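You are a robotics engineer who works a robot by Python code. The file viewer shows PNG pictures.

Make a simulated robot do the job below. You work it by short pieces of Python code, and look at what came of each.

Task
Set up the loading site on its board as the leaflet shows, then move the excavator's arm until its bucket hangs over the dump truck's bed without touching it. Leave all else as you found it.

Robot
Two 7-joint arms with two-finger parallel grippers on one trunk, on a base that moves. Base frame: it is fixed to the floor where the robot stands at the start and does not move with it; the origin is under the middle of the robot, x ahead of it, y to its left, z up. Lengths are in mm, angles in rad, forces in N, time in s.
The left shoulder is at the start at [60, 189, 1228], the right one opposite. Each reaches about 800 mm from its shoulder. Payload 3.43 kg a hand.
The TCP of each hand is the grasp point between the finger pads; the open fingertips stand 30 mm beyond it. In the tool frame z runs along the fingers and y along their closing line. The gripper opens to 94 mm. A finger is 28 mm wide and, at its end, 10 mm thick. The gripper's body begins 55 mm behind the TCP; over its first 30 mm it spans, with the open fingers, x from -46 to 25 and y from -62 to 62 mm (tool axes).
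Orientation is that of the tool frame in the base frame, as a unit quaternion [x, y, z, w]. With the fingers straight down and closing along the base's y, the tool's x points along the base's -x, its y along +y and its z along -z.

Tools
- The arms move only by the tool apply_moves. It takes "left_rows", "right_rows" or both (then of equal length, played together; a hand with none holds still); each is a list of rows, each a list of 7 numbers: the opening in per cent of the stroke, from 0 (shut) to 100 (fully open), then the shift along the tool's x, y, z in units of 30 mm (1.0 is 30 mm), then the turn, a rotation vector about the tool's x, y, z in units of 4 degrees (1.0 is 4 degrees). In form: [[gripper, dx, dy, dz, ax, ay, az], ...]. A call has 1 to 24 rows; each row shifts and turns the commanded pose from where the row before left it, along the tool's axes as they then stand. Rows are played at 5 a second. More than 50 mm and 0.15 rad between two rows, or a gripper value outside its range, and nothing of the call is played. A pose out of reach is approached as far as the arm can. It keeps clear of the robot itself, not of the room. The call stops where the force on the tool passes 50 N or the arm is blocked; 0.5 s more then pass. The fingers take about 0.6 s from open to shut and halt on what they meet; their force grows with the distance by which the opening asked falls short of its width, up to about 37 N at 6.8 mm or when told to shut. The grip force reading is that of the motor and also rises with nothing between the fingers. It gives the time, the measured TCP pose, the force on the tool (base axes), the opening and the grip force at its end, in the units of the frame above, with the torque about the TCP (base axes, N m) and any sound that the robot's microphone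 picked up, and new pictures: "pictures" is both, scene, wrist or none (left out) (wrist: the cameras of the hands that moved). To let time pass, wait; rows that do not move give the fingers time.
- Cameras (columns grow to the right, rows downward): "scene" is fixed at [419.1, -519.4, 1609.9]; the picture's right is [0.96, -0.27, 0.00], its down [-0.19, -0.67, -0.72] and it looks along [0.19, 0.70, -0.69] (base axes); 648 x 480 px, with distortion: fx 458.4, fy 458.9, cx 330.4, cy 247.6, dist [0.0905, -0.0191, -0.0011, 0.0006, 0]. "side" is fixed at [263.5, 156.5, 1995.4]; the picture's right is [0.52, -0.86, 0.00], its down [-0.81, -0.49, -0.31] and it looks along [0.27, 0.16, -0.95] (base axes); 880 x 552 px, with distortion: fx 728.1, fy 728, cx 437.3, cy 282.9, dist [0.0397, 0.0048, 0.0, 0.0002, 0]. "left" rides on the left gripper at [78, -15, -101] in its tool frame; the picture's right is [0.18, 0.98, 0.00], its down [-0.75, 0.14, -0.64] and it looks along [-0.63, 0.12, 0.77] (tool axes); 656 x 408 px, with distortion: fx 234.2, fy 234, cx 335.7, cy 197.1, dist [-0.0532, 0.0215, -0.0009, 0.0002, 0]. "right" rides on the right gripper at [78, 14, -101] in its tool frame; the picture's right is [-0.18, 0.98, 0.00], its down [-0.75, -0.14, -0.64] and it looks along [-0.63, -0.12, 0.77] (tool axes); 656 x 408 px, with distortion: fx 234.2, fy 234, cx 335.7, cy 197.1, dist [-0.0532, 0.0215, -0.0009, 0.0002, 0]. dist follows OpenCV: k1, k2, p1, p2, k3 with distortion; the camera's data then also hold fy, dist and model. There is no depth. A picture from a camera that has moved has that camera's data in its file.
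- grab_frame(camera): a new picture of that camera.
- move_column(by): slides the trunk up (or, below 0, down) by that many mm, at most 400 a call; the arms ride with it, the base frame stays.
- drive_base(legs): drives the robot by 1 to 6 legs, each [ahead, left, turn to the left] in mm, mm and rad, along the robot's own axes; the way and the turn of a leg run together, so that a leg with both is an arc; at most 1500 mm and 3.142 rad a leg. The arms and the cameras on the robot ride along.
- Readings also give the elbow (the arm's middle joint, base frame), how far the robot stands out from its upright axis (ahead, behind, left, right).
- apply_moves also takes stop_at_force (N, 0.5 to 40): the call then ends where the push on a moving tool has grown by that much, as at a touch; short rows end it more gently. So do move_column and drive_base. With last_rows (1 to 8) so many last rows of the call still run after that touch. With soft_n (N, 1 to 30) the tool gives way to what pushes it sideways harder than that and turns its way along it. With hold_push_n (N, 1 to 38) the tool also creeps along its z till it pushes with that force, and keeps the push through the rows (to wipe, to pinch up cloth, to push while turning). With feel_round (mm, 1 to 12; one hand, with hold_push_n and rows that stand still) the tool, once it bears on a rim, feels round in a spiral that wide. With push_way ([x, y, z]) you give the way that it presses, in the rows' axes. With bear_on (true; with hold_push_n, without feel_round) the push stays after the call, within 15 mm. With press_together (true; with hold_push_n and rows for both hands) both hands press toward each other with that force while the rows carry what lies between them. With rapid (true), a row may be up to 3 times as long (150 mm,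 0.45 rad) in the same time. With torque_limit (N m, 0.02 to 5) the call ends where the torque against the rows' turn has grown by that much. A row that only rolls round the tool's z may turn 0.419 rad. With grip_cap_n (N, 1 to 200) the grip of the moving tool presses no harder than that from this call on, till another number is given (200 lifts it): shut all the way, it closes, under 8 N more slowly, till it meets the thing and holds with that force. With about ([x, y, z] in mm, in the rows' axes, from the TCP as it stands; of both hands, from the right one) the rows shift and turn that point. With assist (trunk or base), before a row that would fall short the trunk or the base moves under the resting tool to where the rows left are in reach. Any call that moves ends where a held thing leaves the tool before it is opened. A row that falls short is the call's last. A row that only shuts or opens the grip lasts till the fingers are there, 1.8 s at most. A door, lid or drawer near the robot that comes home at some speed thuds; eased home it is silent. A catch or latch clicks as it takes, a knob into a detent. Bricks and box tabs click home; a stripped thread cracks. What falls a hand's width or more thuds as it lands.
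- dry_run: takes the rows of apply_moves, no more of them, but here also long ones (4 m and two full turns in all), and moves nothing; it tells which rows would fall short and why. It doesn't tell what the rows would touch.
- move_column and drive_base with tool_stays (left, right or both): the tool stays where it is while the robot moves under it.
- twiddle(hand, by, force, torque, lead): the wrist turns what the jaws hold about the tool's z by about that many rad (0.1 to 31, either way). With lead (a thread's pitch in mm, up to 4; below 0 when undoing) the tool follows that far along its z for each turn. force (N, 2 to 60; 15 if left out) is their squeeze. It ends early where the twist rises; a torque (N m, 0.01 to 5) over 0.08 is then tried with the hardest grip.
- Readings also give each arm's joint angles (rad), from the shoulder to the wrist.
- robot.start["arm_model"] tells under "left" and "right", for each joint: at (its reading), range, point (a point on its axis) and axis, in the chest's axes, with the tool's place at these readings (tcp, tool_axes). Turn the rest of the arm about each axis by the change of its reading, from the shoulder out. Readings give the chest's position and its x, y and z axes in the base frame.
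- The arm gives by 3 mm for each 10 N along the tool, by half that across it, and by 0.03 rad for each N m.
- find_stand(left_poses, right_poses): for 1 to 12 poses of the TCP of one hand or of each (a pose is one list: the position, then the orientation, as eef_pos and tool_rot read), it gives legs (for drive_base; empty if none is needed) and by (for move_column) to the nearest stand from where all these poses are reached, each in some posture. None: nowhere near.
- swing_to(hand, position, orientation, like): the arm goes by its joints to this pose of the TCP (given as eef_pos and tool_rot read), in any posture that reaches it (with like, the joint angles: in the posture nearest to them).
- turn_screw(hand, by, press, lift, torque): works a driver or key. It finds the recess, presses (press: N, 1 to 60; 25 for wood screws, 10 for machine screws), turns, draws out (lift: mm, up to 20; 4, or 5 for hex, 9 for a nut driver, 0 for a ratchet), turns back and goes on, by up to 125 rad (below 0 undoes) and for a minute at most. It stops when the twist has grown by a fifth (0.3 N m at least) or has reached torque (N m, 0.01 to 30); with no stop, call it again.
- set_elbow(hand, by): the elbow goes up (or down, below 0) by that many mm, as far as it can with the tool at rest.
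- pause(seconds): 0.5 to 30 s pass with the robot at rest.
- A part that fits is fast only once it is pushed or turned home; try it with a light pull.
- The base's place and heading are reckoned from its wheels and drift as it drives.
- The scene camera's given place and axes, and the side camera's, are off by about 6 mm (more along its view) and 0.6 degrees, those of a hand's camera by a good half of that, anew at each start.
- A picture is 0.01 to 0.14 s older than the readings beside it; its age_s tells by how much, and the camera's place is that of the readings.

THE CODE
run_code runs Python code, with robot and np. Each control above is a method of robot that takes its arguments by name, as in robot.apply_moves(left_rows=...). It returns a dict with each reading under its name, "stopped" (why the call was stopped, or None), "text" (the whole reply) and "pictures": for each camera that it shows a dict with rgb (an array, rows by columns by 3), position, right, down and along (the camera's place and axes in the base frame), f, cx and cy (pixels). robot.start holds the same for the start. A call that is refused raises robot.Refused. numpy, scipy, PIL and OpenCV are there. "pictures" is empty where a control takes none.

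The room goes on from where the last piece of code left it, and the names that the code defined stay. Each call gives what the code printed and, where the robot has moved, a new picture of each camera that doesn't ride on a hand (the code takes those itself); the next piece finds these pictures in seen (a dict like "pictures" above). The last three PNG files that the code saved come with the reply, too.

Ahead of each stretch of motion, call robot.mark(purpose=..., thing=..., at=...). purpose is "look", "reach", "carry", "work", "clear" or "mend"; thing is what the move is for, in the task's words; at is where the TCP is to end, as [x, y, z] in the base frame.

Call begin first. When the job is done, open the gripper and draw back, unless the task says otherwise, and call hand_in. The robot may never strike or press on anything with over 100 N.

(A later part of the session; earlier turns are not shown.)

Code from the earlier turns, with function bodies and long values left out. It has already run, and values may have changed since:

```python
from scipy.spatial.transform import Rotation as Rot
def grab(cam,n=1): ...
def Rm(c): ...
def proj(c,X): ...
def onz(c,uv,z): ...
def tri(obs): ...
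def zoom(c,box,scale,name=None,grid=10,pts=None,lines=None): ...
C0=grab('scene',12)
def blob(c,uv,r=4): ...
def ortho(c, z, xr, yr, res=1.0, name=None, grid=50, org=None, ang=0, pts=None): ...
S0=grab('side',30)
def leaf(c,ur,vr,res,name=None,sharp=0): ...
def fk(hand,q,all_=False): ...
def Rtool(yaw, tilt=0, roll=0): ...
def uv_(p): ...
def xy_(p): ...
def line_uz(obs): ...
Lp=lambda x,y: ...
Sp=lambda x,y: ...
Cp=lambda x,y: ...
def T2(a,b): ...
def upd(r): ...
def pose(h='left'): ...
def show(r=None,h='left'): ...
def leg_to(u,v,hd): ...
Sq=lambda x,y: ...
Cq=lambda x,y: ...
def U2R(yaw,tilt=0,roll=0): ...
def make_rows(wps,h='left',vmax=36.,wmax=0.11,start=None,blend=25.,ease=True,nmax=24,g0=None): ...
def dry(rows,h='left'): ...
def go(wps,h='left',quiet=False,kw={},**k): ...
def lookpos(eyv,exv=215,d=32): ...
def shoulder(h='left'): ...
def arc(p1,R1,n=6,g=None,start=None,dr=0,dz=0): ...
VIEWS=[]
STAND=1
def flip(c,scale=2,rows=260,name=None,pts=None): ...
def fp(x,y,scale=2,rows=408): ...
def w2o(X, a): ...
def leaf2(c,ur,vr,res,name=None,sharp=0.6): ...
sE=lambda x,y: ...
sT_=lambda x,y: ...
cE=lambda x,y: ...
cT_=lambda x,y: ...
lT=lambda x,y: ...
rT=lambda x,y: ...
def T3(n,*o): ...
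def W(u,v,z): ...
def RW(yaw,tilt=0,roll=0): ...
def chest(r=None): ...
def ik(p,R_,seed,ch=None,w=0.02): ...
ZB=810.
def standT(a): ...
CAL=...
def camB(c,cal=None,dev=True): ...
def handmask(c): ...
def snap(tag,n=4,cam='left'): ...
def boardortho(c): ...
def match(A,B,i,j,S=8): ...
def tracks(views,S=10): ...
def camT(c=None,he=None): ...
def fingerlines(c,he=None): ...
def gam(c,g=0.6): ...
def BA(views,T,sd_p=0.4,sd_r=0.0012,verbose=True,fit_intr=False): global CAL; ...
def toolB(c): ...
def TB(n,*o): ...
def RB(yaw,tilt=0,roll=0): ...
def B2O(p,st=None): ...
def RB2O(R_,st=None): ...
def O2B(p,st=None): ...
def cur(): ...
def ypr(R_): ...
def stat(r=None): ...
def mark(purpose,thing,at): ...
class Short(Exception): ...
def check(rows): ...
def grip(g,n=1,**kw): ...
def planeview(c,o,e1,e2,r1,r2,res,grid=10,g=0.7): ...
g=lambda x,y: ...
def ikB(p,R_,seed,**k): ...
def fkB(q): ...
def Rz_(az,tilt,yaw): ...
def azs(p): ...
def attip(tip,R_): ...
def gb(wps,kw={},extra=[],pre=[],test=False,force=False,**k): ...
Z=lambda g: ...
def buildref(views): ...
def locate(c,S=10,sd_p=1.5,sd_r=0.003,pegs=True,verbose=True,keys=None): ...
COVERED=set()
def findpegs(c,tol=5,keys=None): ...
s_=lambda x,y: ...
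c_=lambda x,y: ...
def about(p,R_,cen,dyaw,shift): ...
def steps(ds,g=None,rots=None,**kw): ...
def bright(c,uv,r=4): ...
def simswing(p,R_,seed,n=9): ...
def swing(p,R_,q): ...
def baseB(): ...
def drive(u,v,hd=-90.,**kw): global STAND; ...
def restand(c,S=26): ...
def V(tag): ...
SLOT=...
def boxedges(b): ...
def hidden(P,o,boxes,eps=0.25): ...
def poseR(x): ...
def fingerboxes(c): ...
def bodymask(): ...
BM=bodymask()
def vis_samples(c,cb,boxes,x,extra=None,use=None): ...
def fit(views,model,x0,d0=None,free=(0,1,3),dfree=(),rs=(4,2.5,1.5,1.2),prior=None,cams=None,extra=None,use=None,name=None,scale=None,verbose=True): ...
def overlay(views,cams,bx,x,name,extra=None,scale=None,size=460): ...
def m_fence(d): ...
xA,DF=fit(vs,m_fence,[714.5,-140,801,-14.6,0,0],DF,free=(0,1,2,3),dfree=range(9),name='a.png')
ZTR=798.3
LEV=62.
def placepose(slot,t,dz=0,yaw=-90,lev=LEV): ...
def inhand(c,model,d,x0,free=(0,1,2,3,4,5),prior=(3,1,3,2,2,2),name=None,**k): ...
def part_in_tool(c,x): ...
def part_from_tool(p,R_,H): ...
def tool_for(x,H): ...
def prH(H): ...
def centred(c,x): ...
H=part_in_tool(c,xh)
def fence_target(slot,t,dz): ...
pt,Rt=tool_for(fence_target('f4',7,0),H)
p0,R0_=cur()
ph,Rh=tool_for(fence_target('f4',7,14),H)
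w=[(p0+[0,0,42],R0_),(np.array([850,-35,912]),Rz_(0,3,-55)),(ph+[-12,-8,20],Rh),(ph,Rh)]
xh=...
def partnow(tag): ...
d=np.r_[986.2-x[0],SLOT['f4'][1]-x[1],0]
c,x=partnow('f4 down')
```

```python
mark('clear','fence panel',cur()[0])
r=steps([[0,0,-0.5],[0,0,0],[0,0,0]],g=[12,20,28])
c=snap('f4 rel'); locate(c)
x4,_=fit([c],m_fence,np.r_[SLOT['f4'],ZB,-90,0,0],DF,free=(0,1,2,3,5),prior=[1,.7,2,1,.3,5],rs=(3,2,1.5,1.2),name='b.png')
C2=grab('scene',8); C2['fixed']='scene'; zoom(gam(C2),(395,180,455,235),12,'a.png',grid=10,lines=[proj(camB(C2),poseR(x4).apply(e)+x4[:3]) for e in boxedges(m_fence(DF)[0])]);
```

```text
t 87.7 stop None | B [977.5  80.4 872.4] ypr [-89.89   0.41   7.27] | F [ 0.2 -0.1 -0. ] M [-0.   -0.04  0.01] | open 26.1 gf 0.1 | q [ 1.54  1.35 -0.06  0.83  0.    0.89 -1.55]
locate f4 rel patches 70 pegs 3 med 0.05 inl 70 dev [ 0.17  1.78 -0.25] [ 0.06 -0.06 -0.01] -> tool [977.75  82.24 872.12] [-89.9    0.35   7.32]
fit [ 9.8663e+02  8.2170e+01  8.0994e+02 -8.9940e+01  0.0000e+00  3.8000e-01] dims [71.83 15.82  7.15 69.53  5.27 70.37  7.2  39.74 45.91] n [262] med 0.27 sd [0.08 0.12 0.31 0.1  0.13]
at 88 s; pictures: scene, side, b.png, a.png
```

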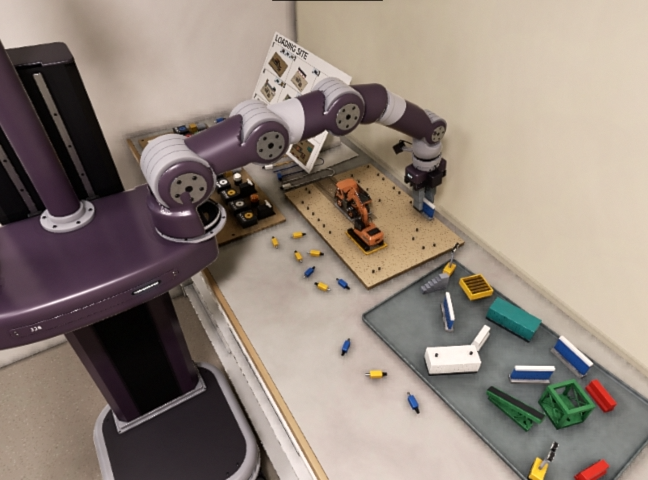

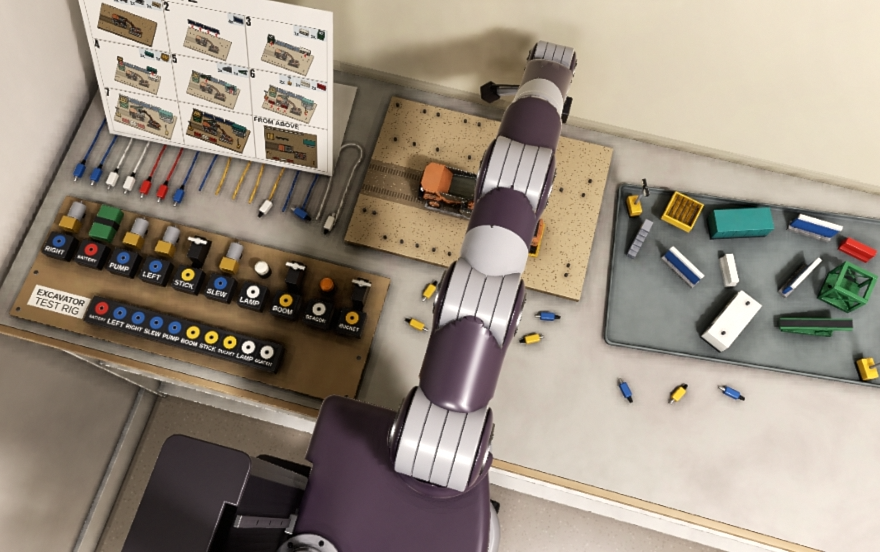

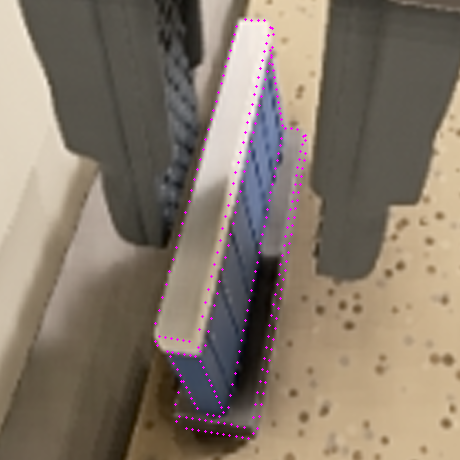

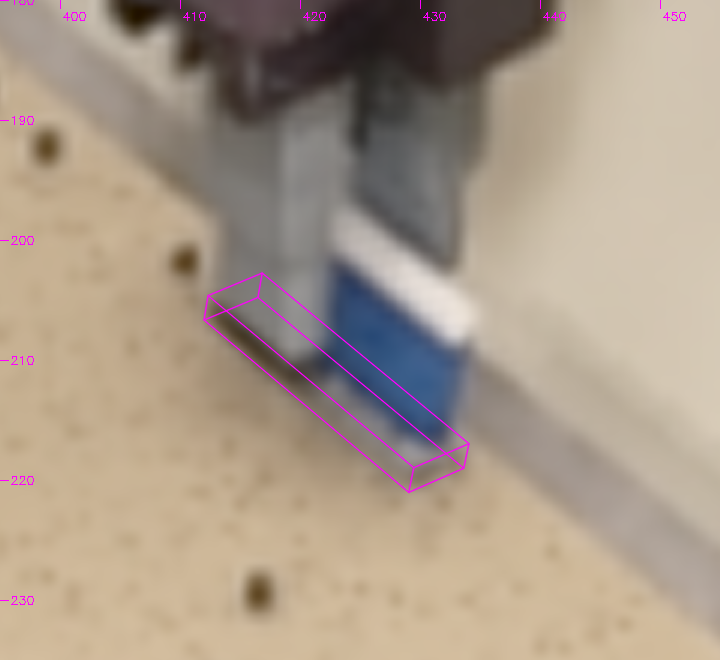

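```python
COVERED|={'f4a','f4b'}
xB,_=fit([S0,C0,VIEWS[4]],m_fence,[803,-219.5,798.4,-123.4,0,0],DF,name='b.png')
def prepose(x,lev,back=22,up=52,tilt=0):
    R_=RB(x[3],tilt); a=np.radians(x[3]); pg=np.r_[x[:2],x[2]]-R_.apply([0,0,lev]) ; return pg-back*np.array([np.cos(a),np.sin(a),0])+[0,0,up],pg,R_
p0,R0_=cur(); pre,pg,Rg=prepose(xB,LEV)
mark('reach','fence panel',pg)
w=[(p0+[0,0,30],R0_,30),(np.array([930,20,930]),Rz_(0,4,-98),34),(np.array([850,-130,936]),RB(-118),38),(pre,Rg,40)]
r=gb(w,vmax=34,wmax=0.13,blend=14)
c=snap('fB pre'); locate(c); flip(c,2.2,260,'a.png')
xB,_=fit([c,S0,C0],m_fence,xB,DF,name='b.png')
```

```text
fit [ 804.96 -216.21  798.4  -123.43    0.      0.  ] dims [71.83 15.82  7.15 69.53  5.27 70.37  7.2  39.74 45.91] n [132, 100, 108] med 0.16 sd [0.1  0.13 0.17]
t 91.4 stop None | B [ 817.3 -198.2  913.9] ypr [-1.2361e+02  1.6000e-01 -8.0000e-02] | F [-0.1 -0.1 -0.1] M [ 0.01  0.01 -0.02] | open 38.4 gf 0.1 | q [ 0.97  1.02  0.07  1.18  0.    0.87 -1.56]
    rows 12 miss [ 0.3 -0.4  1.5] [-0.09  0.16 -0.19]
locate: too few 0
fit [ 806.59 -217.46  798.4  -123.66    0.      0.  ] dims [71.83 15.82  7.15 69.53  5.27 70.37  7.2  39.74 45.91] n [262, 132, 89] med 0.41 sd [0.05 0.07 0.1 ]
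at 91 s; pictures: scene, side, a.png, b.png
```

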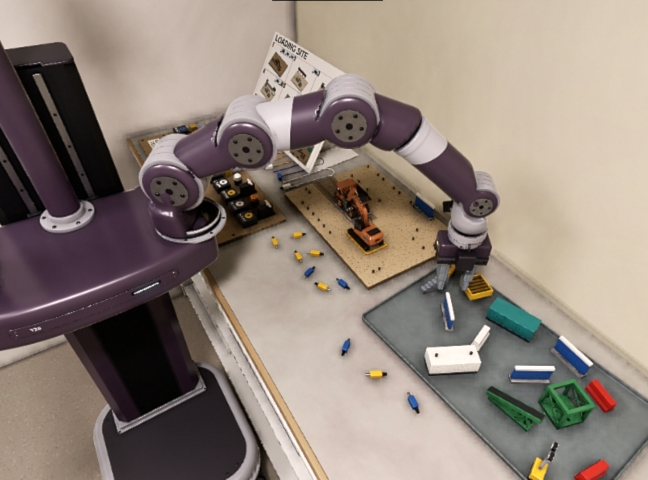

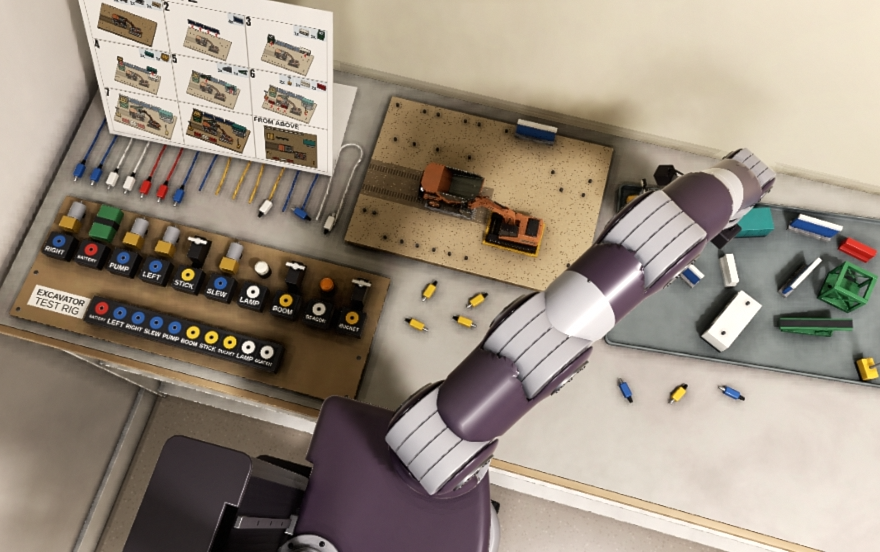

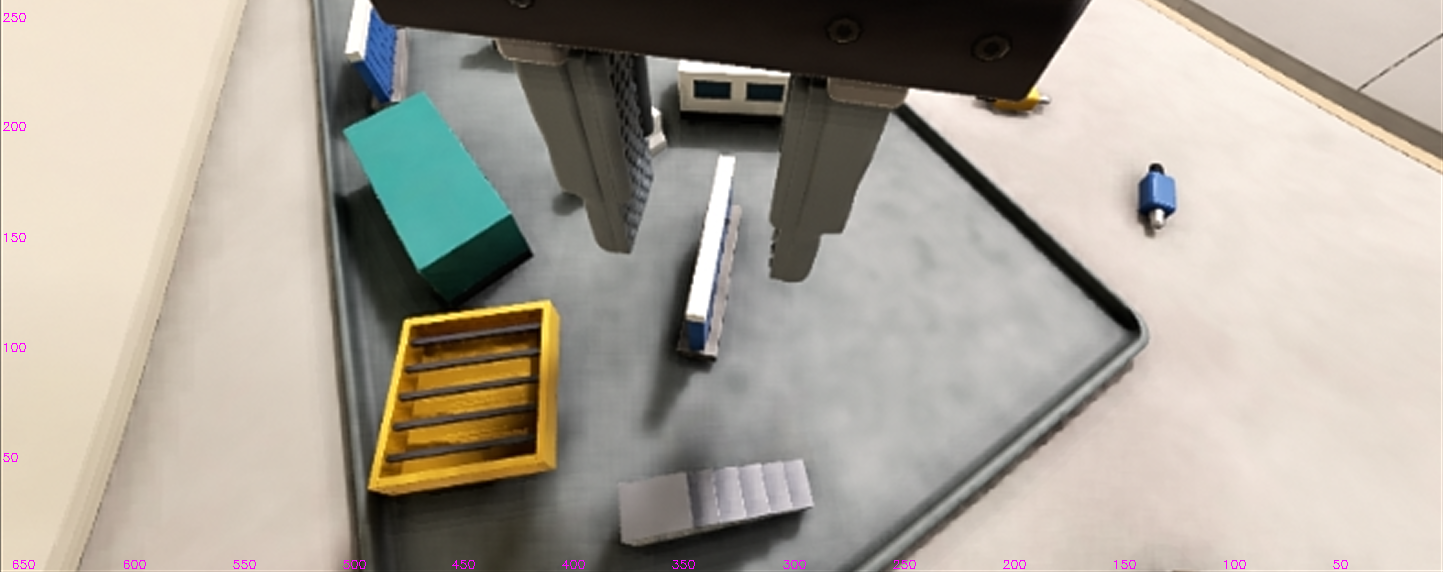

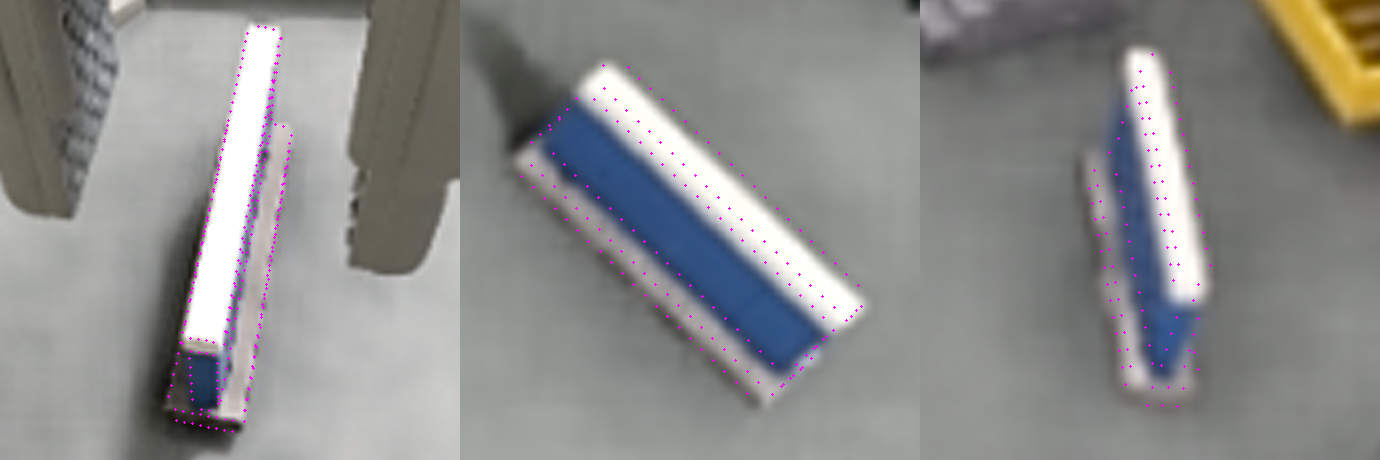

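```python
xB,_=fit([c],m_fence,xB,DF,free=(0,1,2,3),prior=[3,3,0.7,3,1,1],rs=(2,1.5,1.2))
_,pg,Rg=prepose(xB,LEV)
mark('reach','fence panel',pg)
r=gb([(pg+Rg.apply([3,0,-28]),Rg,34),(pg,Rg,30)],vmax=18,blend=9)
r=grip(0,grip_cap_n=20)
c=snap('fB held')
H0=(np.array([0,0,LEV]),Rot.from_quat([0,1,0,0]).inv())
xh,_=fit([c],m_fence,part_from_tool(*toolB(c),H0),DF,free=(0,1,2,3),prior=[1.5,1.5,.7,0.5,1,1],rs=(3,2,1.5,1.2),name='b.png')
H=part_in_tool(c,xh); prH(H)
```

```text
fit [ 806.67 -217.41  798.75 -123.61    0.      0.  ] dims [71.83 15.82  7.15 69.53  5.27 70.37  7.2  39.74 45.91] n [262] med 0.21 sd [0.09 0.22 0.59 0.1 ]
t 92.7 stop None | B [ 803.7 -216.   862.1] ypr [-1.2366e+02 -7.0000e-02 -2.4000e-01] | F [ 0.7  0.5 -0.7] M [-0.01 -0.02 -0.  ] | open 28.6 gf 0.0 | q [ 0.93  1.13  0.09  1.12 -0.    0.8  -1.52]
    rows 5 miss [-3.   1.4  1.4] [ 0.19  0.17 -0.05]
t 94.9 stop None | B [ 803.9 -215.5  862.3] ypr [-123.67   -0.14   -0.4 ] | F [ 0.4 -0.3 -1.1] M [-0.    0.02 -0.01] | open 5.0 gf 19.5 | q [ 0.93  1.13  0.09  1.12 -0.    0.8  -1.52]
fit [ 8.0448e+02 -2.1609e+02  7.9823e+02 -1.2161e+02  1.4000e-01 -4.0000e-01] dims [71.83 15.82  7.15 69.53  5.27 70.37  7.2  39.74 45.91] n [127] med 0.29 sd [0.18 0.29 1.03 0.3 ]
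in tool [-0.34  1.27 64.04] [ 0.   -0.01 -2.06]
at 95 s; pictures: scene, side, b.png
```

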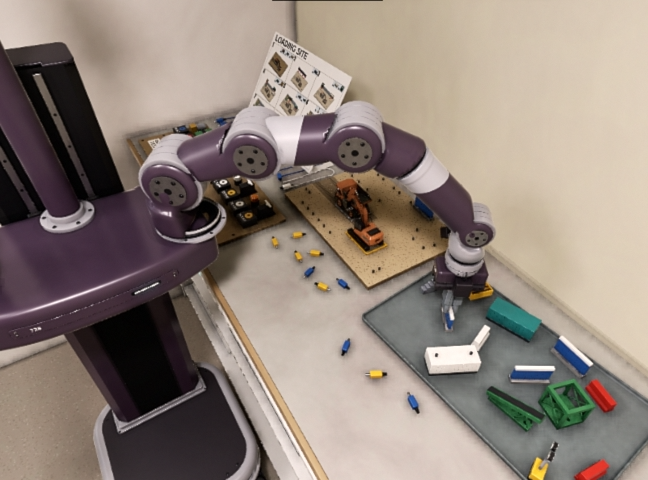

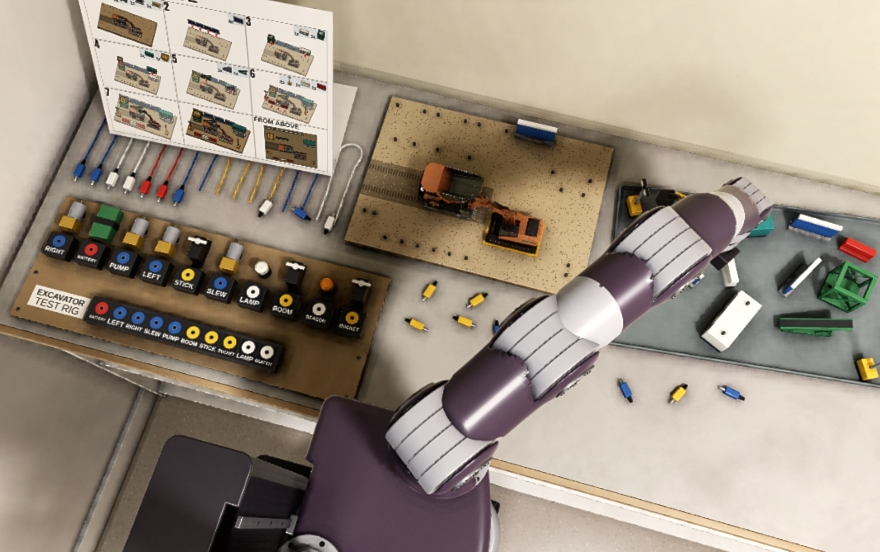

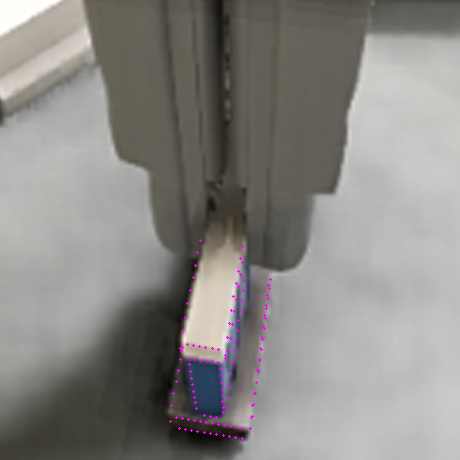

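```python
FLIP=Rot.from_quat([0,1,0,0])
def fit_hand(c,model,d,H0,free=(0,1,2),prior=(3,0.3,0.7,0.3,0.3,0.3),name=None,rs=(3,2,1.5,1.2),**k):
    """fit a held part; free indices are shifts/turns in the part's own frame from the guess H0"""
    cb=camB(c); p,R_=toolB(c); Rp=R_*H0[1]; o=p+R_.apply(H0[0]); cc=dict(cb); cc['position']=Rp.inv().apply(cb['position']-o)
    cc['right'],cc['down'],cc['along']=Rp.inv().apply(Rm(cb)); cc['tool']=(Rp.inv().apply(p-o),Rp.inv()*R_)
    x,dd=fit([c],model,np.zeros(6),d,free=free,prior=prior,cams=[cc],rs=rs,name=name,**k)
    H=(H0[0]+H0[1].apply(x[:3]),H0[1]*poseR(x)); prH(H); return H
def vis_samples(c,cb,boxes,x,extra=None,use=None):
    E=np.concatenate([boxedges(b) for b in boxes]+([np.array(extra,float)] if extra is not None else [])); R_=poseR(x); ei=[];fr=[]
    for k,e in enumerate(E):
        if use is not None and not use(e): continue
        L=np.linalg.norm(np.diff(proj(cb,R_.apply(e)+x[:3]),axis=0)); n=int(min(L/2.0,30))
        if L>3 and L<900:
            for f in (np.arange(max(n,1))+0.5)/max(n,1)*(1-2.4/L)+1.2/L: ei.append(k); fr.append(f)
    ei=np.array(ei,int); fr=np.array(fr)
    if not len(ei): return ei,fr,E
    P=E[ei,0]+fr[:,None]*(E[ei,1]-E[ei,0]); ok=~hidden(P,R_.inv().apply(cb['position']-x[:3]),boxes); Pw=R_.apply(P)+x[:3]; uv=proj(cb,Pw); H_,W_=c['rgb'].shape[:2]
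    ok&=(uv[:,0]>5)&(uv[:,0]<W_-6)&(uv[:,1]>5)&(uv[:,1]<H_-6)&(((Pw-cb['position'])@cb['along'])/np.linalg.norm(Pw-cb['position'],axis=1)>0.48)
    if 'fixed' not in c:
        ok&=BM[np.clip(uv[:,1],0,407).astype(int),np.clip(uv[:,0],0,655).astype(int)]>0
        pt,Rt=cb['tool'] if 'tool' in cb else toolB(c)
        ok&=~hidden(Rt.inv().apply(Pw-pt),camT()['position'],fingerboxes(c),-0.6)
    return ei[ok],fr[ok],E
H=fit_hand(c,m_fence,DF,(np.array([0,0,63.5]),FLIP.inv()),free=(0,1,2,5),prior=(3,.3,.7,.3,.3,.5))
p0,R0_=cur(); ph,Rh=tool_for(fence_target('f3',7.3,13),H)
mark('carry','fence panel',ph-[0,0,13])
w=[(p0+[0,0,62],R0_),(np.array([835,-70,936]),Rz_(0,2,-108)),(np.array([935,90,932]),Rz_(0,7,-92)),(ph+[-6,-2,24],Rh),(ph,Rh)]
r=gb(w,vmax=34,wmax=0.13,blend=16)
c,x=partnow('f3 hover'); flip(c,2.2,260,'a.png')
H=fit_hand(c,m_fence,DF,H,free=(0,1,2,5),prior=(1,.3,.5,.3,.3,.5),name='b.png'); print(part_from_tool(*toolB(c),H).round(2))
```

```text
fit [0.18 1.09 0.09 0.   0.   1.52] dims [71.83 15.82  7.15 69.53  5.27 70.37  7.2  39.74 45.91] n [138] med 0.2 sd [0.14 0.08 0.43 0.13]
in tool [-0.18  1.09 63.41] [-1.52  0.    0.  ]
Traceback (most recent call last):
  File "code71", line 29, in <module>
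    r=gb(w,vmax=34,wmax=0.13,blend=16)
  File "code37", line 7, in gb
    if 'every row is in reach' not in t and not force: raise Short(t)
                                                       ^^^^^^^^^^^^^^
Short: left hand would fall short: row 15 (row 15: joint 6 at its end (1 is at the shoulder); short by 5.0 mm and 0.0 rad; no clear posture reaches the last pose from here; it does with the base 71.0 mm ahead and 71.0 to the left; it does with the tool turned by [0.227, -0.122, 0.017] rad about the base axes; with assist the robot looks for a place from which the rows are in reach)
at 95 s; pictures: scene, side
```

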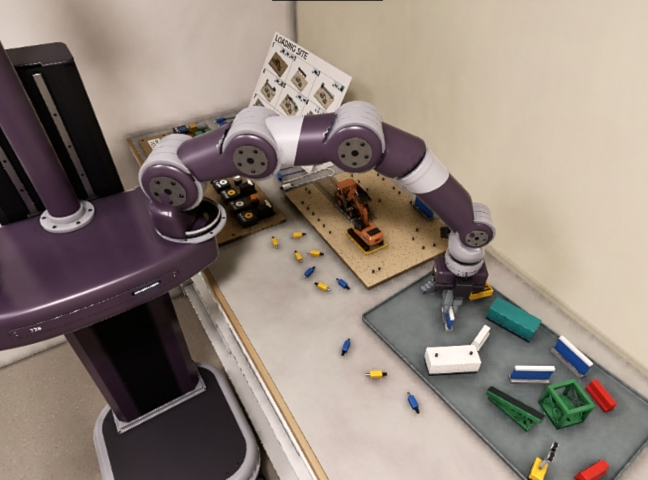

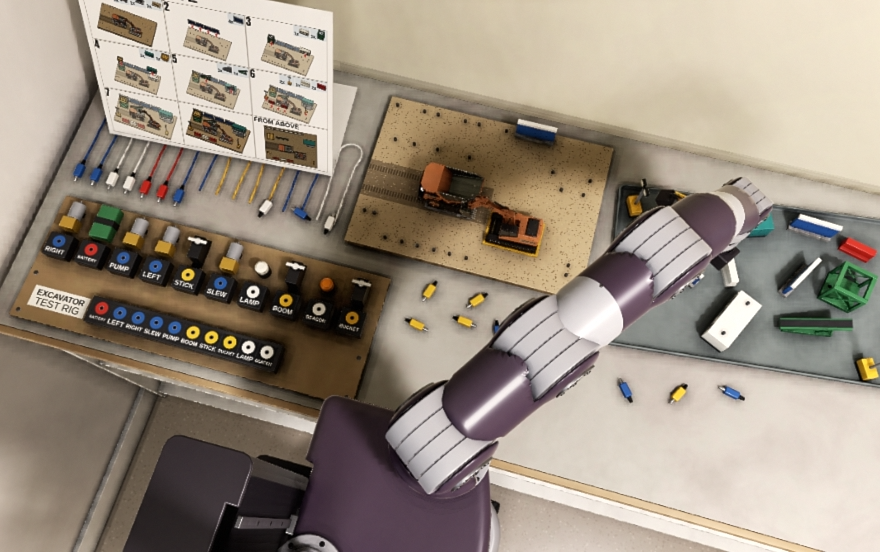

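```python
H=(np.array([H[0][0],0,H[0][2]]),FLIP.inv())
p0,R0_=cur(); ph,Rh=tool_for(fence_target('f3',8.2,13),H)
mark('carry','fence panel',ph-[0,0,13])
w=[(p0+[0,0,62],R0_),(np.array([835,-70,936]),Rz_(0,2,-108)),(np.array([935,90,932]),Rz_(0,8,-92)),(ph+[-10,0,24],Rh),(ph,Rh)]
r=gb(w,vmax=34,wmax=0.13,blend=16)
c,x=partnow('f3 hover'); flip(c,2.2,260,'a.png')
H=fit_hand(c,m_fence,DF,H,free=(0,1,2,5),prior=(1,.5,.5,.3,.3,.8),name='b.png'); print(part_from_tool(*toolB(c),H).round(2))
```

```text
t 99.3 stop None | B [978.  159.  884.3] ypr [-90.23   0.2    8.38] | F [ 1.1 -0.  -0.8] M [-0.05  0.02 -0.02] | open 5.0 gf 20.0 | q [ 1.68  1.29  0.    0.82  0.03  0.88 -1.7 ]
    rows 16 miss [ 1.1 -1.8 -1.4] [-0.21 -0.18 -0.23]
locate f3 hover patches 54 pegs 2 med 0.09 inl 51 dev [-1.71  1.05 -1.2 ] [-0.02 -0.07  0.02] -> tool [976.45 160.06 883.17] [-90.21   0.22   8.44]
   part [ 9.8576e+02  1.5961e+02  8.2045e+02 -9.0210e+01 -2.2000e-01  8.4400e+00]
fit [0.   0.16 0.06 0.   0.   0.41] dims [71.83 15.82  7.15 69.53  5.27 70.37  7.2  39.74 45.91] n [129] med 0.19 sd [0.11 0.08 0.34 0.13]
in tool [-0.18  0.16 63.35] [-0.41  0.    0.  ]
[ 9.8591e+02  1.5961e+02  8.2053e+02 -9.0210e+01 -2.2000e-01  8.8500e+00]
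at 99 s; pictures: scene, side, a.png, b.png
```

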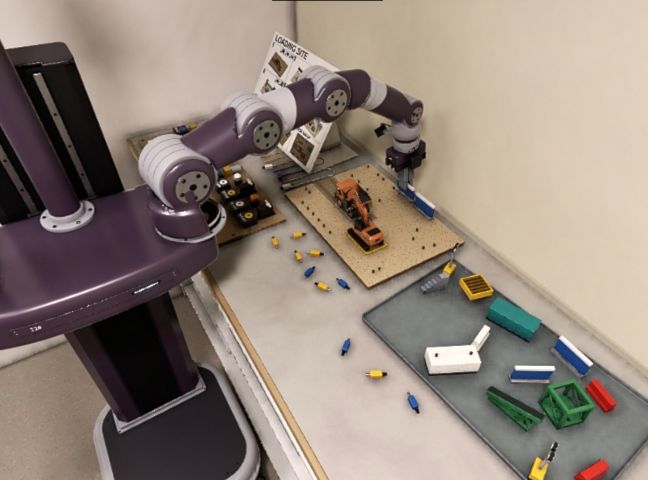

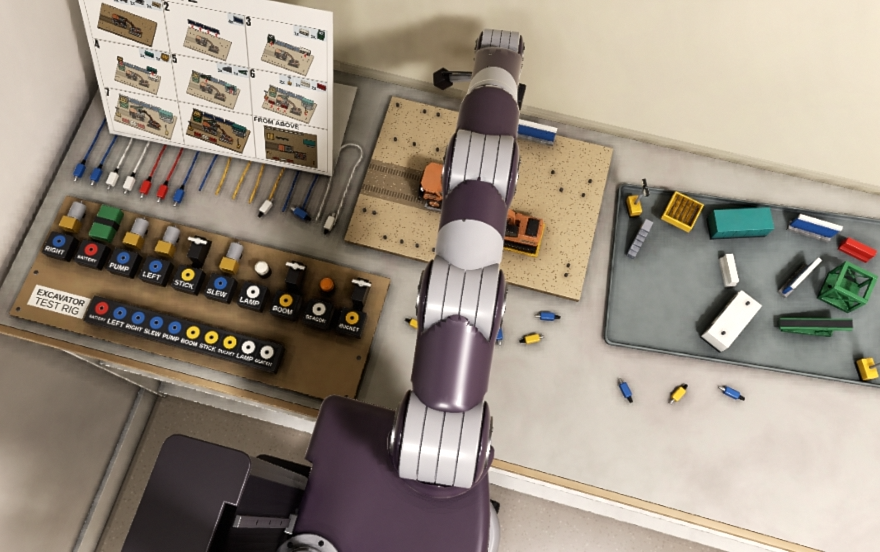

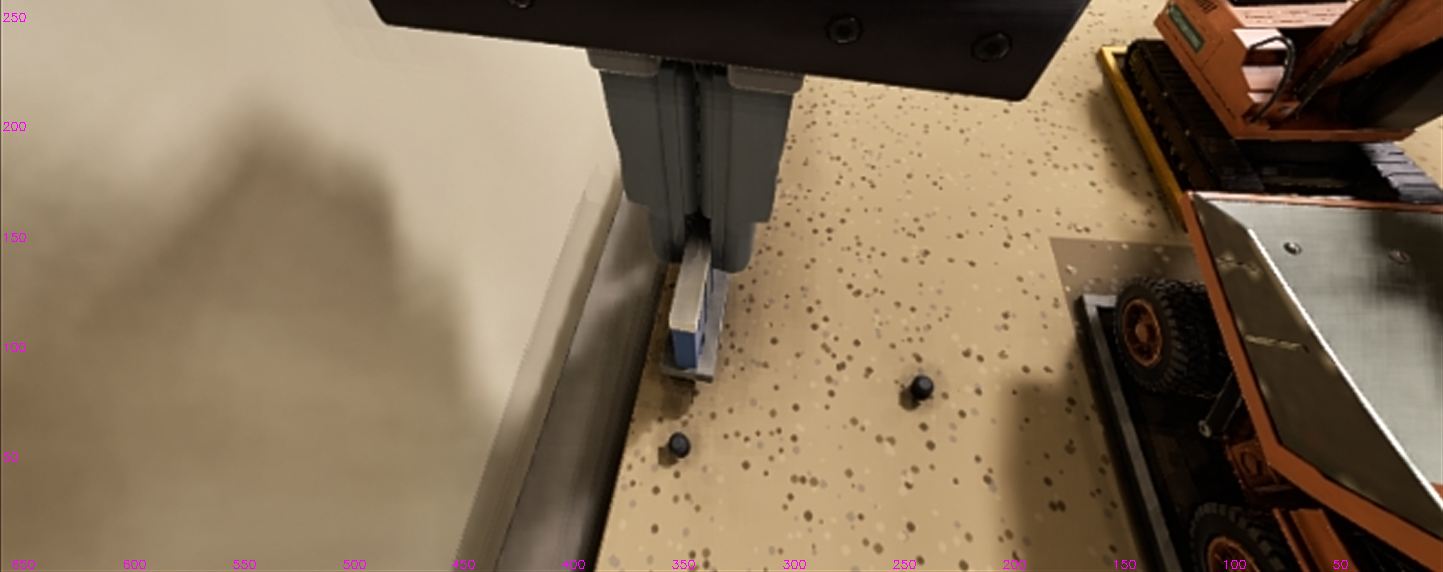

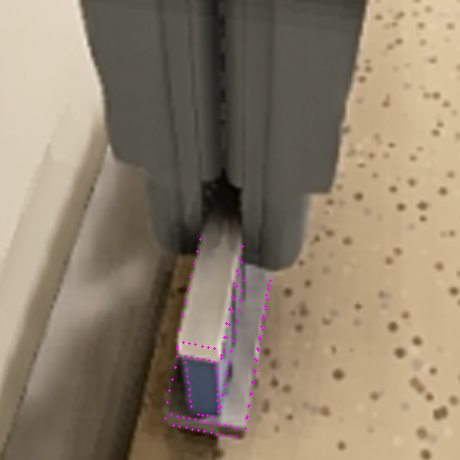

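```python
def lower(slot,zseat,yaw,du=0.,dv=0.,over=2.5,stop=4,step=2.2,drot=None):
    x=part_from_tool(*toolB(VIEWS[-1]),H); d=np.r_[SLOT[slot][0]+du-x[0],SLOT[slot][1]+dv-x[1],0]; dy=(yaw-x[3]+180)%360-180
    rot=np.array([0,0,dy]) if drot is None else np.array(drot)+[0,0,dy]
    p,R_=toolB(VIEWS[-1]); d=d+(Rot.from_rotvec(np.radians(rot)).apply(p-x[:3])-(p-x[:3]))
    h=x[2]-zseat+over; h0=min(2.,max(0.5,(x[2]-zseat-7)/2)); n=int(np.ceil((h-h0)/step)); print('corr',d.round(2),round(dy,2),'down',round(h,1))
    return steps([d+[0,0,-h0]]+[[0,0,-(h-h0)/n]]*n,rots=[rot]+[[0,0,0]]*n,stop_at_force=stop)
r=lower('f3',ZB,-90,du=0.3,over=1.5)
c,x=partnow('f3 down')
if x[2]<ZB+2.5:
    mark('clear','fence panel',cur()[0])
    r=steps([[0,0,-0.5],[0,0,0],[0,0,0]],g=[12,20,30])
    c=snap('f3 rel'); locate(c)
    x3,_=fit([c],m_fence,np.r_[SLOT['f3'],ZB,-90,0,0],DF,free=(0,1,2,3,5),prior=[1,.7,2,1,.3,5],rs=(3,2,1.5,1.2),name='b.png')
```

```text
corr [0.39 1.06 0.  ] 0.21 down 12.0
t 101.2 stop stopped in row 6 (left hand): the force on the tool changed by as much as was asked; the commanded pose now lies on the row's line, as far along as the tool got | B [978.2 161.2 874.6] ypr [-89.68   0.24   8.32] | F [-1.1 -0.7  0. ] M [ 0.01  0.05 -0.04] | open 5.0 gf 19.5 | q [ 1.68  1.32  0.    0.79  0.03  0.89 -1.7 ]
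    ["stopped in row 6 (left hand): the force on the tool changed by as much as was asked; the commanded pose now lies on the row's line, as far along as the tool got"]
locate f3 down patches 52 pegs 1 med 0.09 inl 50 dev [-1.01  0.27 -0.5 ] [-0.03 -0.08 -0.07] -> tool [977.24 161.36 874.22] [-89.75   0.27   8.4 ]
   part [ 9.8666e+02  1.6092e+02  8.1157e+02 -8.9750e+01 -2.7000e-01  8.8100e+00]
t 102.2 stop None | B [979.3 160.9 873.1] ypr [-89.72   0.39   8.5 ] | F [-0.8  0.5 -0.4] M [ 0.02 -0.01  0.03] | open 28.1 gf 0.0 | q [ 1.68  1.32  0.    0.79  0.03  0.88 -1.7 ]
locate f3 rel patches 43 pegs 0 med 0.1 inl 41 dev [-1.36  0.92 -0.26] [-0.05 -0.03 -0.05] -> tool [977.89 161.68 872.94] [-89.77   0.43   8.53]
fit [ 9.8629e+02  1.6098e+02  8.1028e+02 -9.0610e+01  0.0000e+00 -1.5000e-01] dims [71.83 15.82  7.15 69.53  5.27 70.37  7.2  39.74 45.91] n [259] med 0.27 sd [0.08 0.12 0.28 0.09 0.14]
at 102 s; pictures: scene, side, b.png
```

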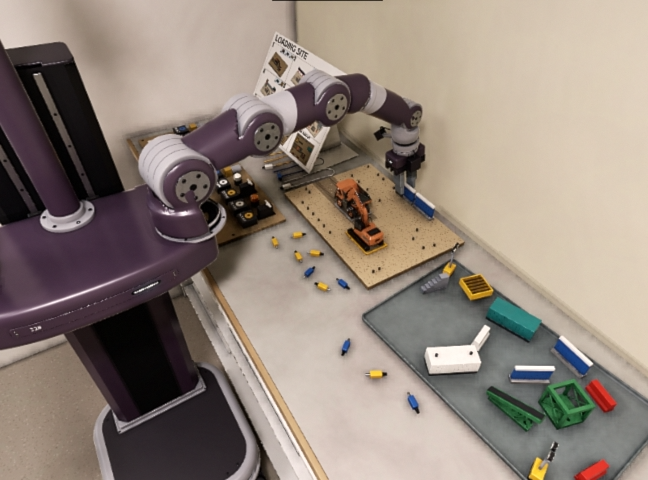

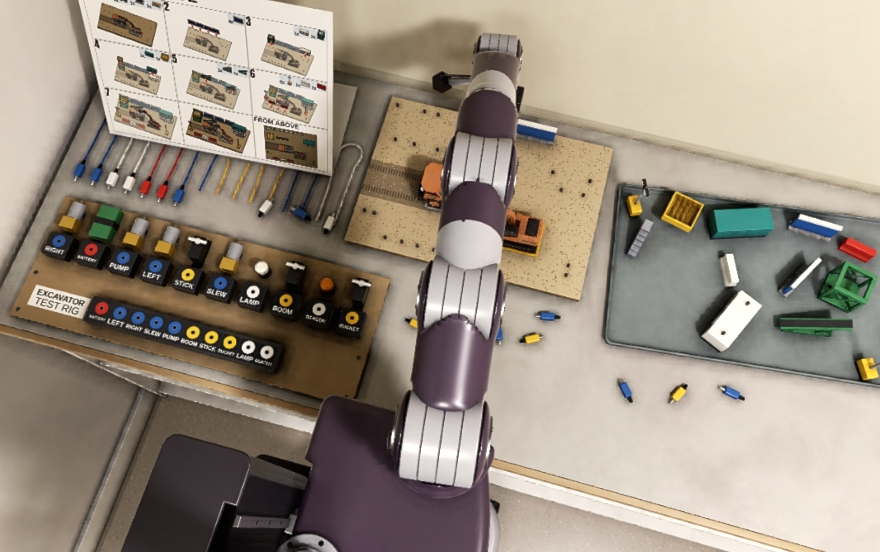

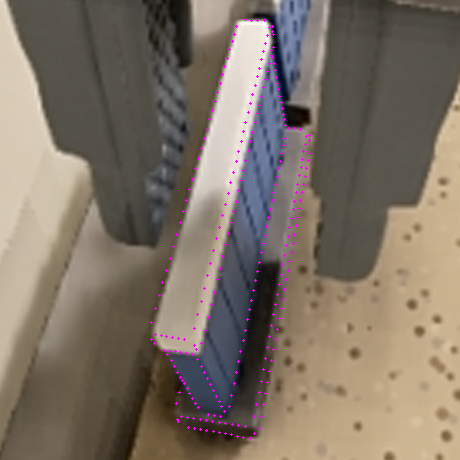

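```python
COVERED|={'f3a','f3b'}
xC,_=fit([S0,C0],m_fence,[933,-424,798.4,-96,0,0],DF,name='a.png')
xD,_=fit([S0,C0],m_fence,[835,-410.5,798.4,-32,0,0],DF,name='b.png')
p0,R0_=cur(); s0=O2B(shoulder()); s1=np.array([386,-365.])
pre=np.array([xC[0]-6,xC[1]+24,934]); Rpre=Rz_(0,7,xC[3])
rel=pre-np.r_[s1-s0[:2],0]; print(rel)
mark('reach','fence panel',np.r_[xC[:2],860])
r=gb([(p0+[-1,0,30],R0_,30),(p0+[-25,-25,52],R0_,36),(rel,Rpre,40)],vmax=30,blend=14)
r=drive(s1[0]-190,s1[1]+58.5)
c=snap('fC pre'); flip(c,2.2,260,'c.png');
```

```text
fit [ 935.09 -420.77  798.4   -94.05    0.      0.  ] dims [71.83 15.82  7.15 69.53  5.27 70.37  7.2  39.74 45.91] n [130, 125] med 0.14 sd [0.08 0.15 0.22]
fit [ 837.43 -408.3   798.4   -31.46    0.      0.  ] dims [71.83 15.82  7.15 69.53  5.27 70.37  7.2  39.74 45.91] n [159, 133] med 0.21 sd [0.15 0.1  0.17]
[931.56357473  65.19459941 934.        ]
t 103.9 stop None | B [931.9  64.5 933.5] ypr [-93.88  -0.63   6.95] | F [-0.2 -0.2  0.3] M [ 0.02 -0.01  0.01] | open 36.9 gf 0.1 | q [ 1.51  0.96  0.12  1.15 -0.01  0.79 -1.57]
    rows 6 miss [ 0.3 -0.7 -0.5] [0.14 0.02 0.13]
t 106.8 stop None | B [ 929.1 -412.3  935.6] ypr [-94.79  -0.52   6.99] | F [-0.   0.  -0.6] M [-0.01 -0.03 -0.  ] | open 36.9 gf 0.1 | q [ 1.51  0.96  0.12  1.15 -0.01  0.79 -1.57]
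base [ 196.5 -311.9  -90.7] shoulder [ 384.9 -371.3 1143.8] stand 3
at 107 s; pictures: scene, side, a.png, b.png, c.png
```

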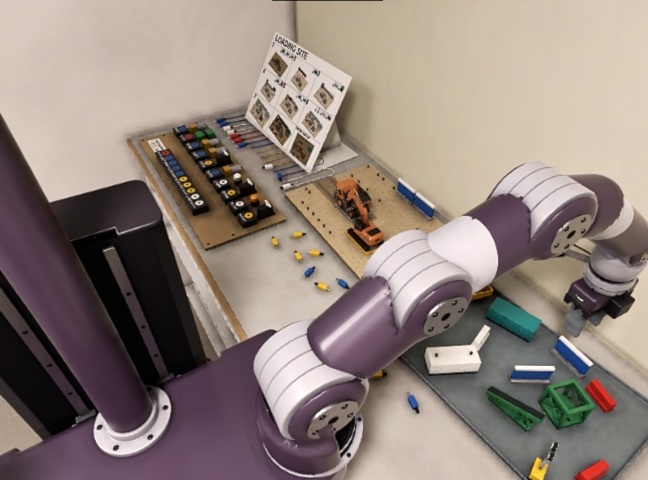

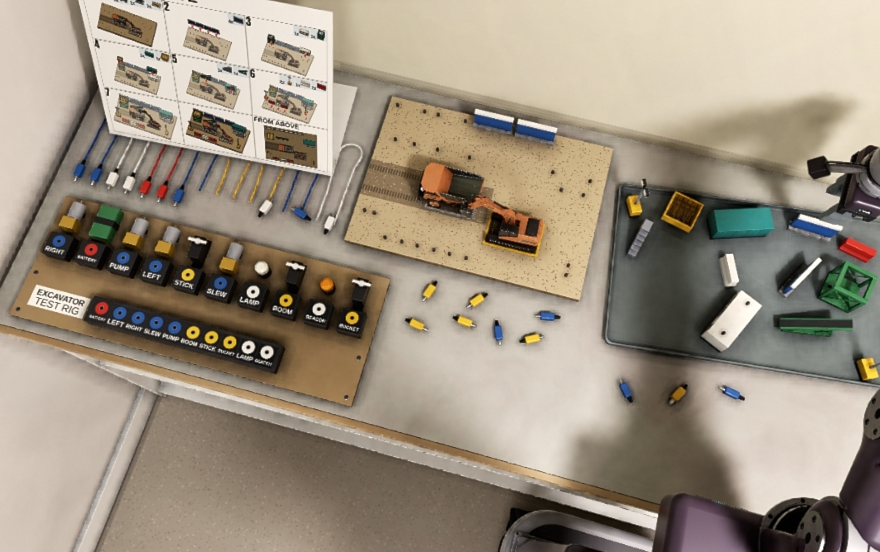

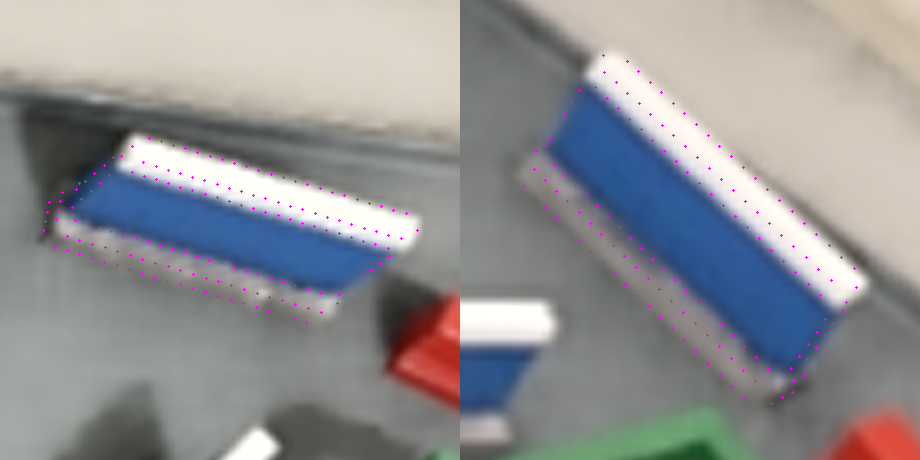

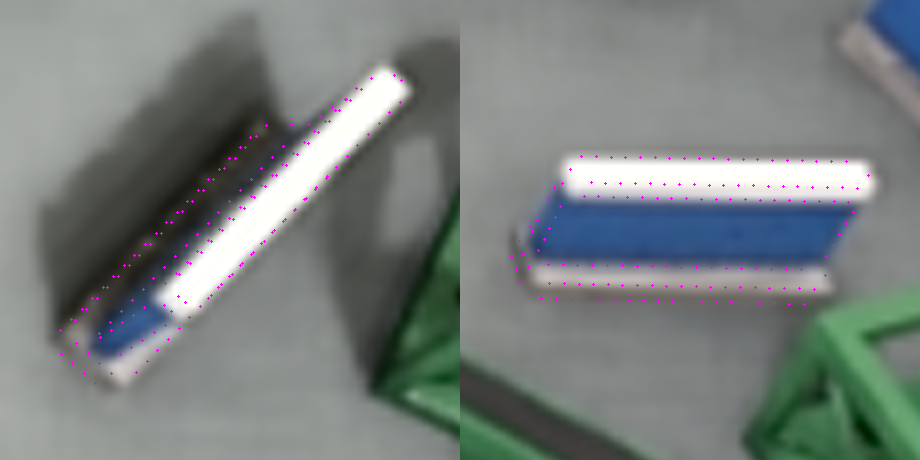

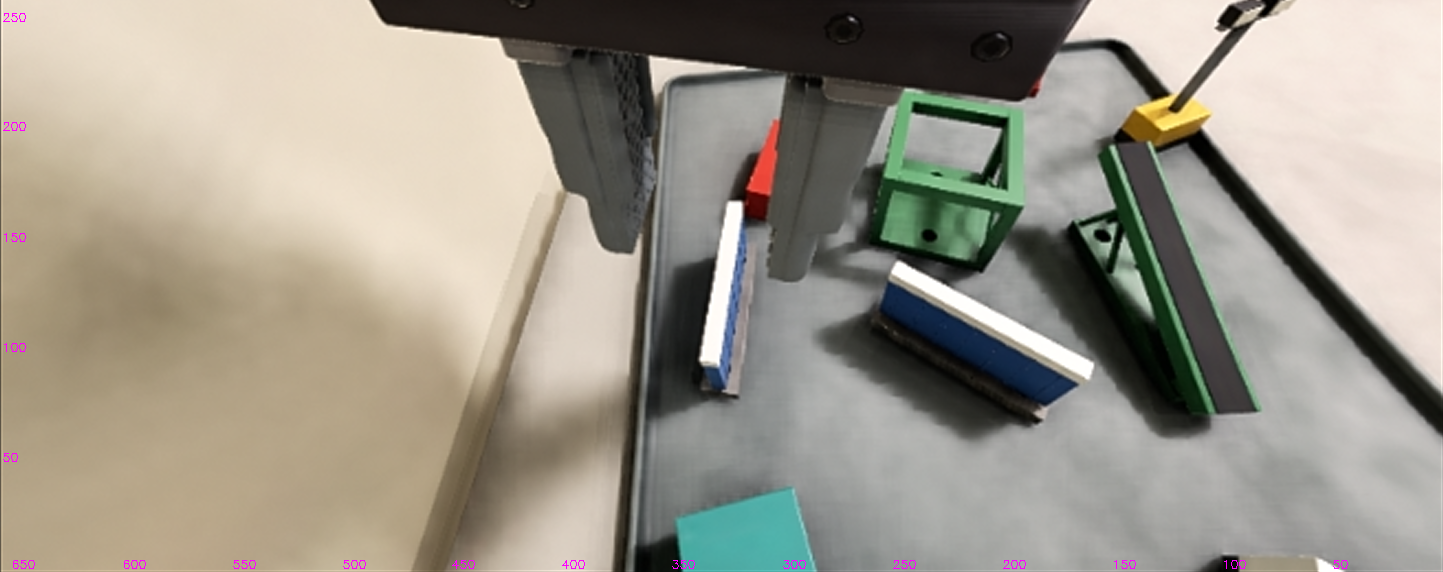

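```python
def shift_stand(dxy,dyaw=0,cen=None):
    """things seen at p should be at p-dxy: move the stand's frame"""
    a=CAL['st'][STAND]; a[:2]+=dxy
    print('base',baseB().round(1),'shoulder',O2B(shoulder()).round(1))
xc,_=fit([c],m_fence,xC,DF,free=(0,1,3),rs=(7,5,3,2,1.5,1.2),name='a.png'); xd,_=fit([c],m_fence,xD,DF,free=(0,1,3),rs=(7,5,3,2,1.5,1.2),name='b.png')
print(xc-xC,xd-xD)
```

```text
fit [ 935.36 -425.86  798.4   -94.49    0.      0.  ] dims [71.83 15.82  7.15 69.53  5.27 70.37  7.2  39.74 45.91] n [230] med 0.27 sd [0.05 0.08 0.12]
fit [ 839.03 -410.27  798.4   -31.46    0.      0.  ] dims [71.83 15.82  7.15 69.53  5.27 70.37  7.2  39.74 45.91] n [154] med 0.14 sd [0.08 0.06 0.14]
[ 0.26784033 -5.09253609  0.         -0.44338118  0.          0.        ] [ 1.60756656 -1.97462827  0.          0.00550168  0.          0.        ]
at 107 s; pictures: a.png, b.png
```

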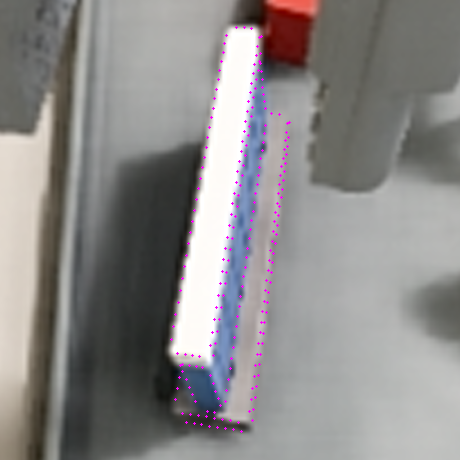

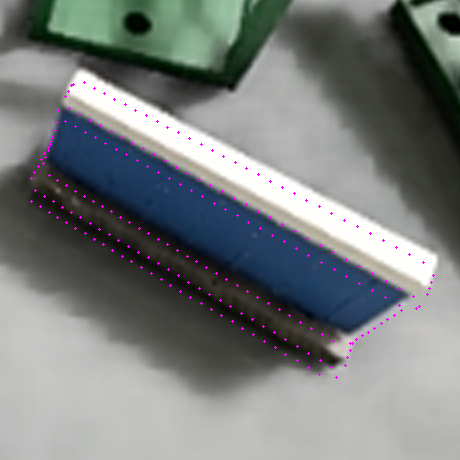

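```python
shift_stand(np.array([0.8,-3.3]))
xc,_=fit([c],m_fence,xC+[-.5,-1.8,0,0,0,0],DF,free=(0,1,3),rs=(2,1.5,1.2))
Rg=Rz_(0,1.5,xc[3]); pg=np.r_[xc[:2],ZTR+40]-Rg.apply([0,0,LEV-40])
mark('reach','fence panel',pg)
r=gb([(pg+[-4,1,32],Rz_(0,3.5,xc[3]),34),(pg,Rg,30)],vmax=20,blend=9)
r=grip(0,grip_cap_n=20)
c=snap('fC held')
H=fit_hand(c,m_fence,DF,(np.array([0,0,toolB(c)[0][2]-ZTR]),FLIP.inv()),free=(0,1,2,5),prior=(3,.7,.7,.3,.3,1.5),name='b.png')
```

```text
base [ 195.8 -308.6  -90.7] shoulder [ 384.2 -368.  1143.9]
fit [ 934.61 -422.55  798.4   -94.49    0.      0.  ] dims [71.83 15.82  7.15 69.53  5.27 70.37  7.2  39.74 45.91] n [231] med 0.27 sd [0.05 0.08 0.12]
t 108.4 stop None | B [ 933.4 -423.6  859.3] ypr [-94.44  -0.42   1.44] | F [-0.1  0.6  0.2] M [ 0.    0.01 -0.01] | open 28.6 gf 0.0 | q [ 1.48  1.24  0.07  0.92 -0.01  0.89 -1.54]
    rows 5 miss [-0.7 -1.  -0.9] [0.31 0.04 0.05]
t 110.3 stop None | B [ 932.8 -423.8  858.9] ypr [-94.38  -0.19   1.51] | F [ 0.5 -0.1 -0.1] M [-0.04  0.03  0.02] | open 5.2 gf 18.8 | q [ 1.49  1.24  0.08  0.92 -0.    0.89 -1.55]
fit [-0.41 -0.1   0.18  0.    0.   -0.09] dims [71.83 15.82  7.15 69.53  5.27 70.37  7.2  39.74 45.91] n [131] med 0.18 sd [0.16 0.07 0.49 0.12]
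in tool [ 0.41 -0.1  60.41] [0.09 0.   0.  ]
at 110 s; pictures: scene, side, b.png
```

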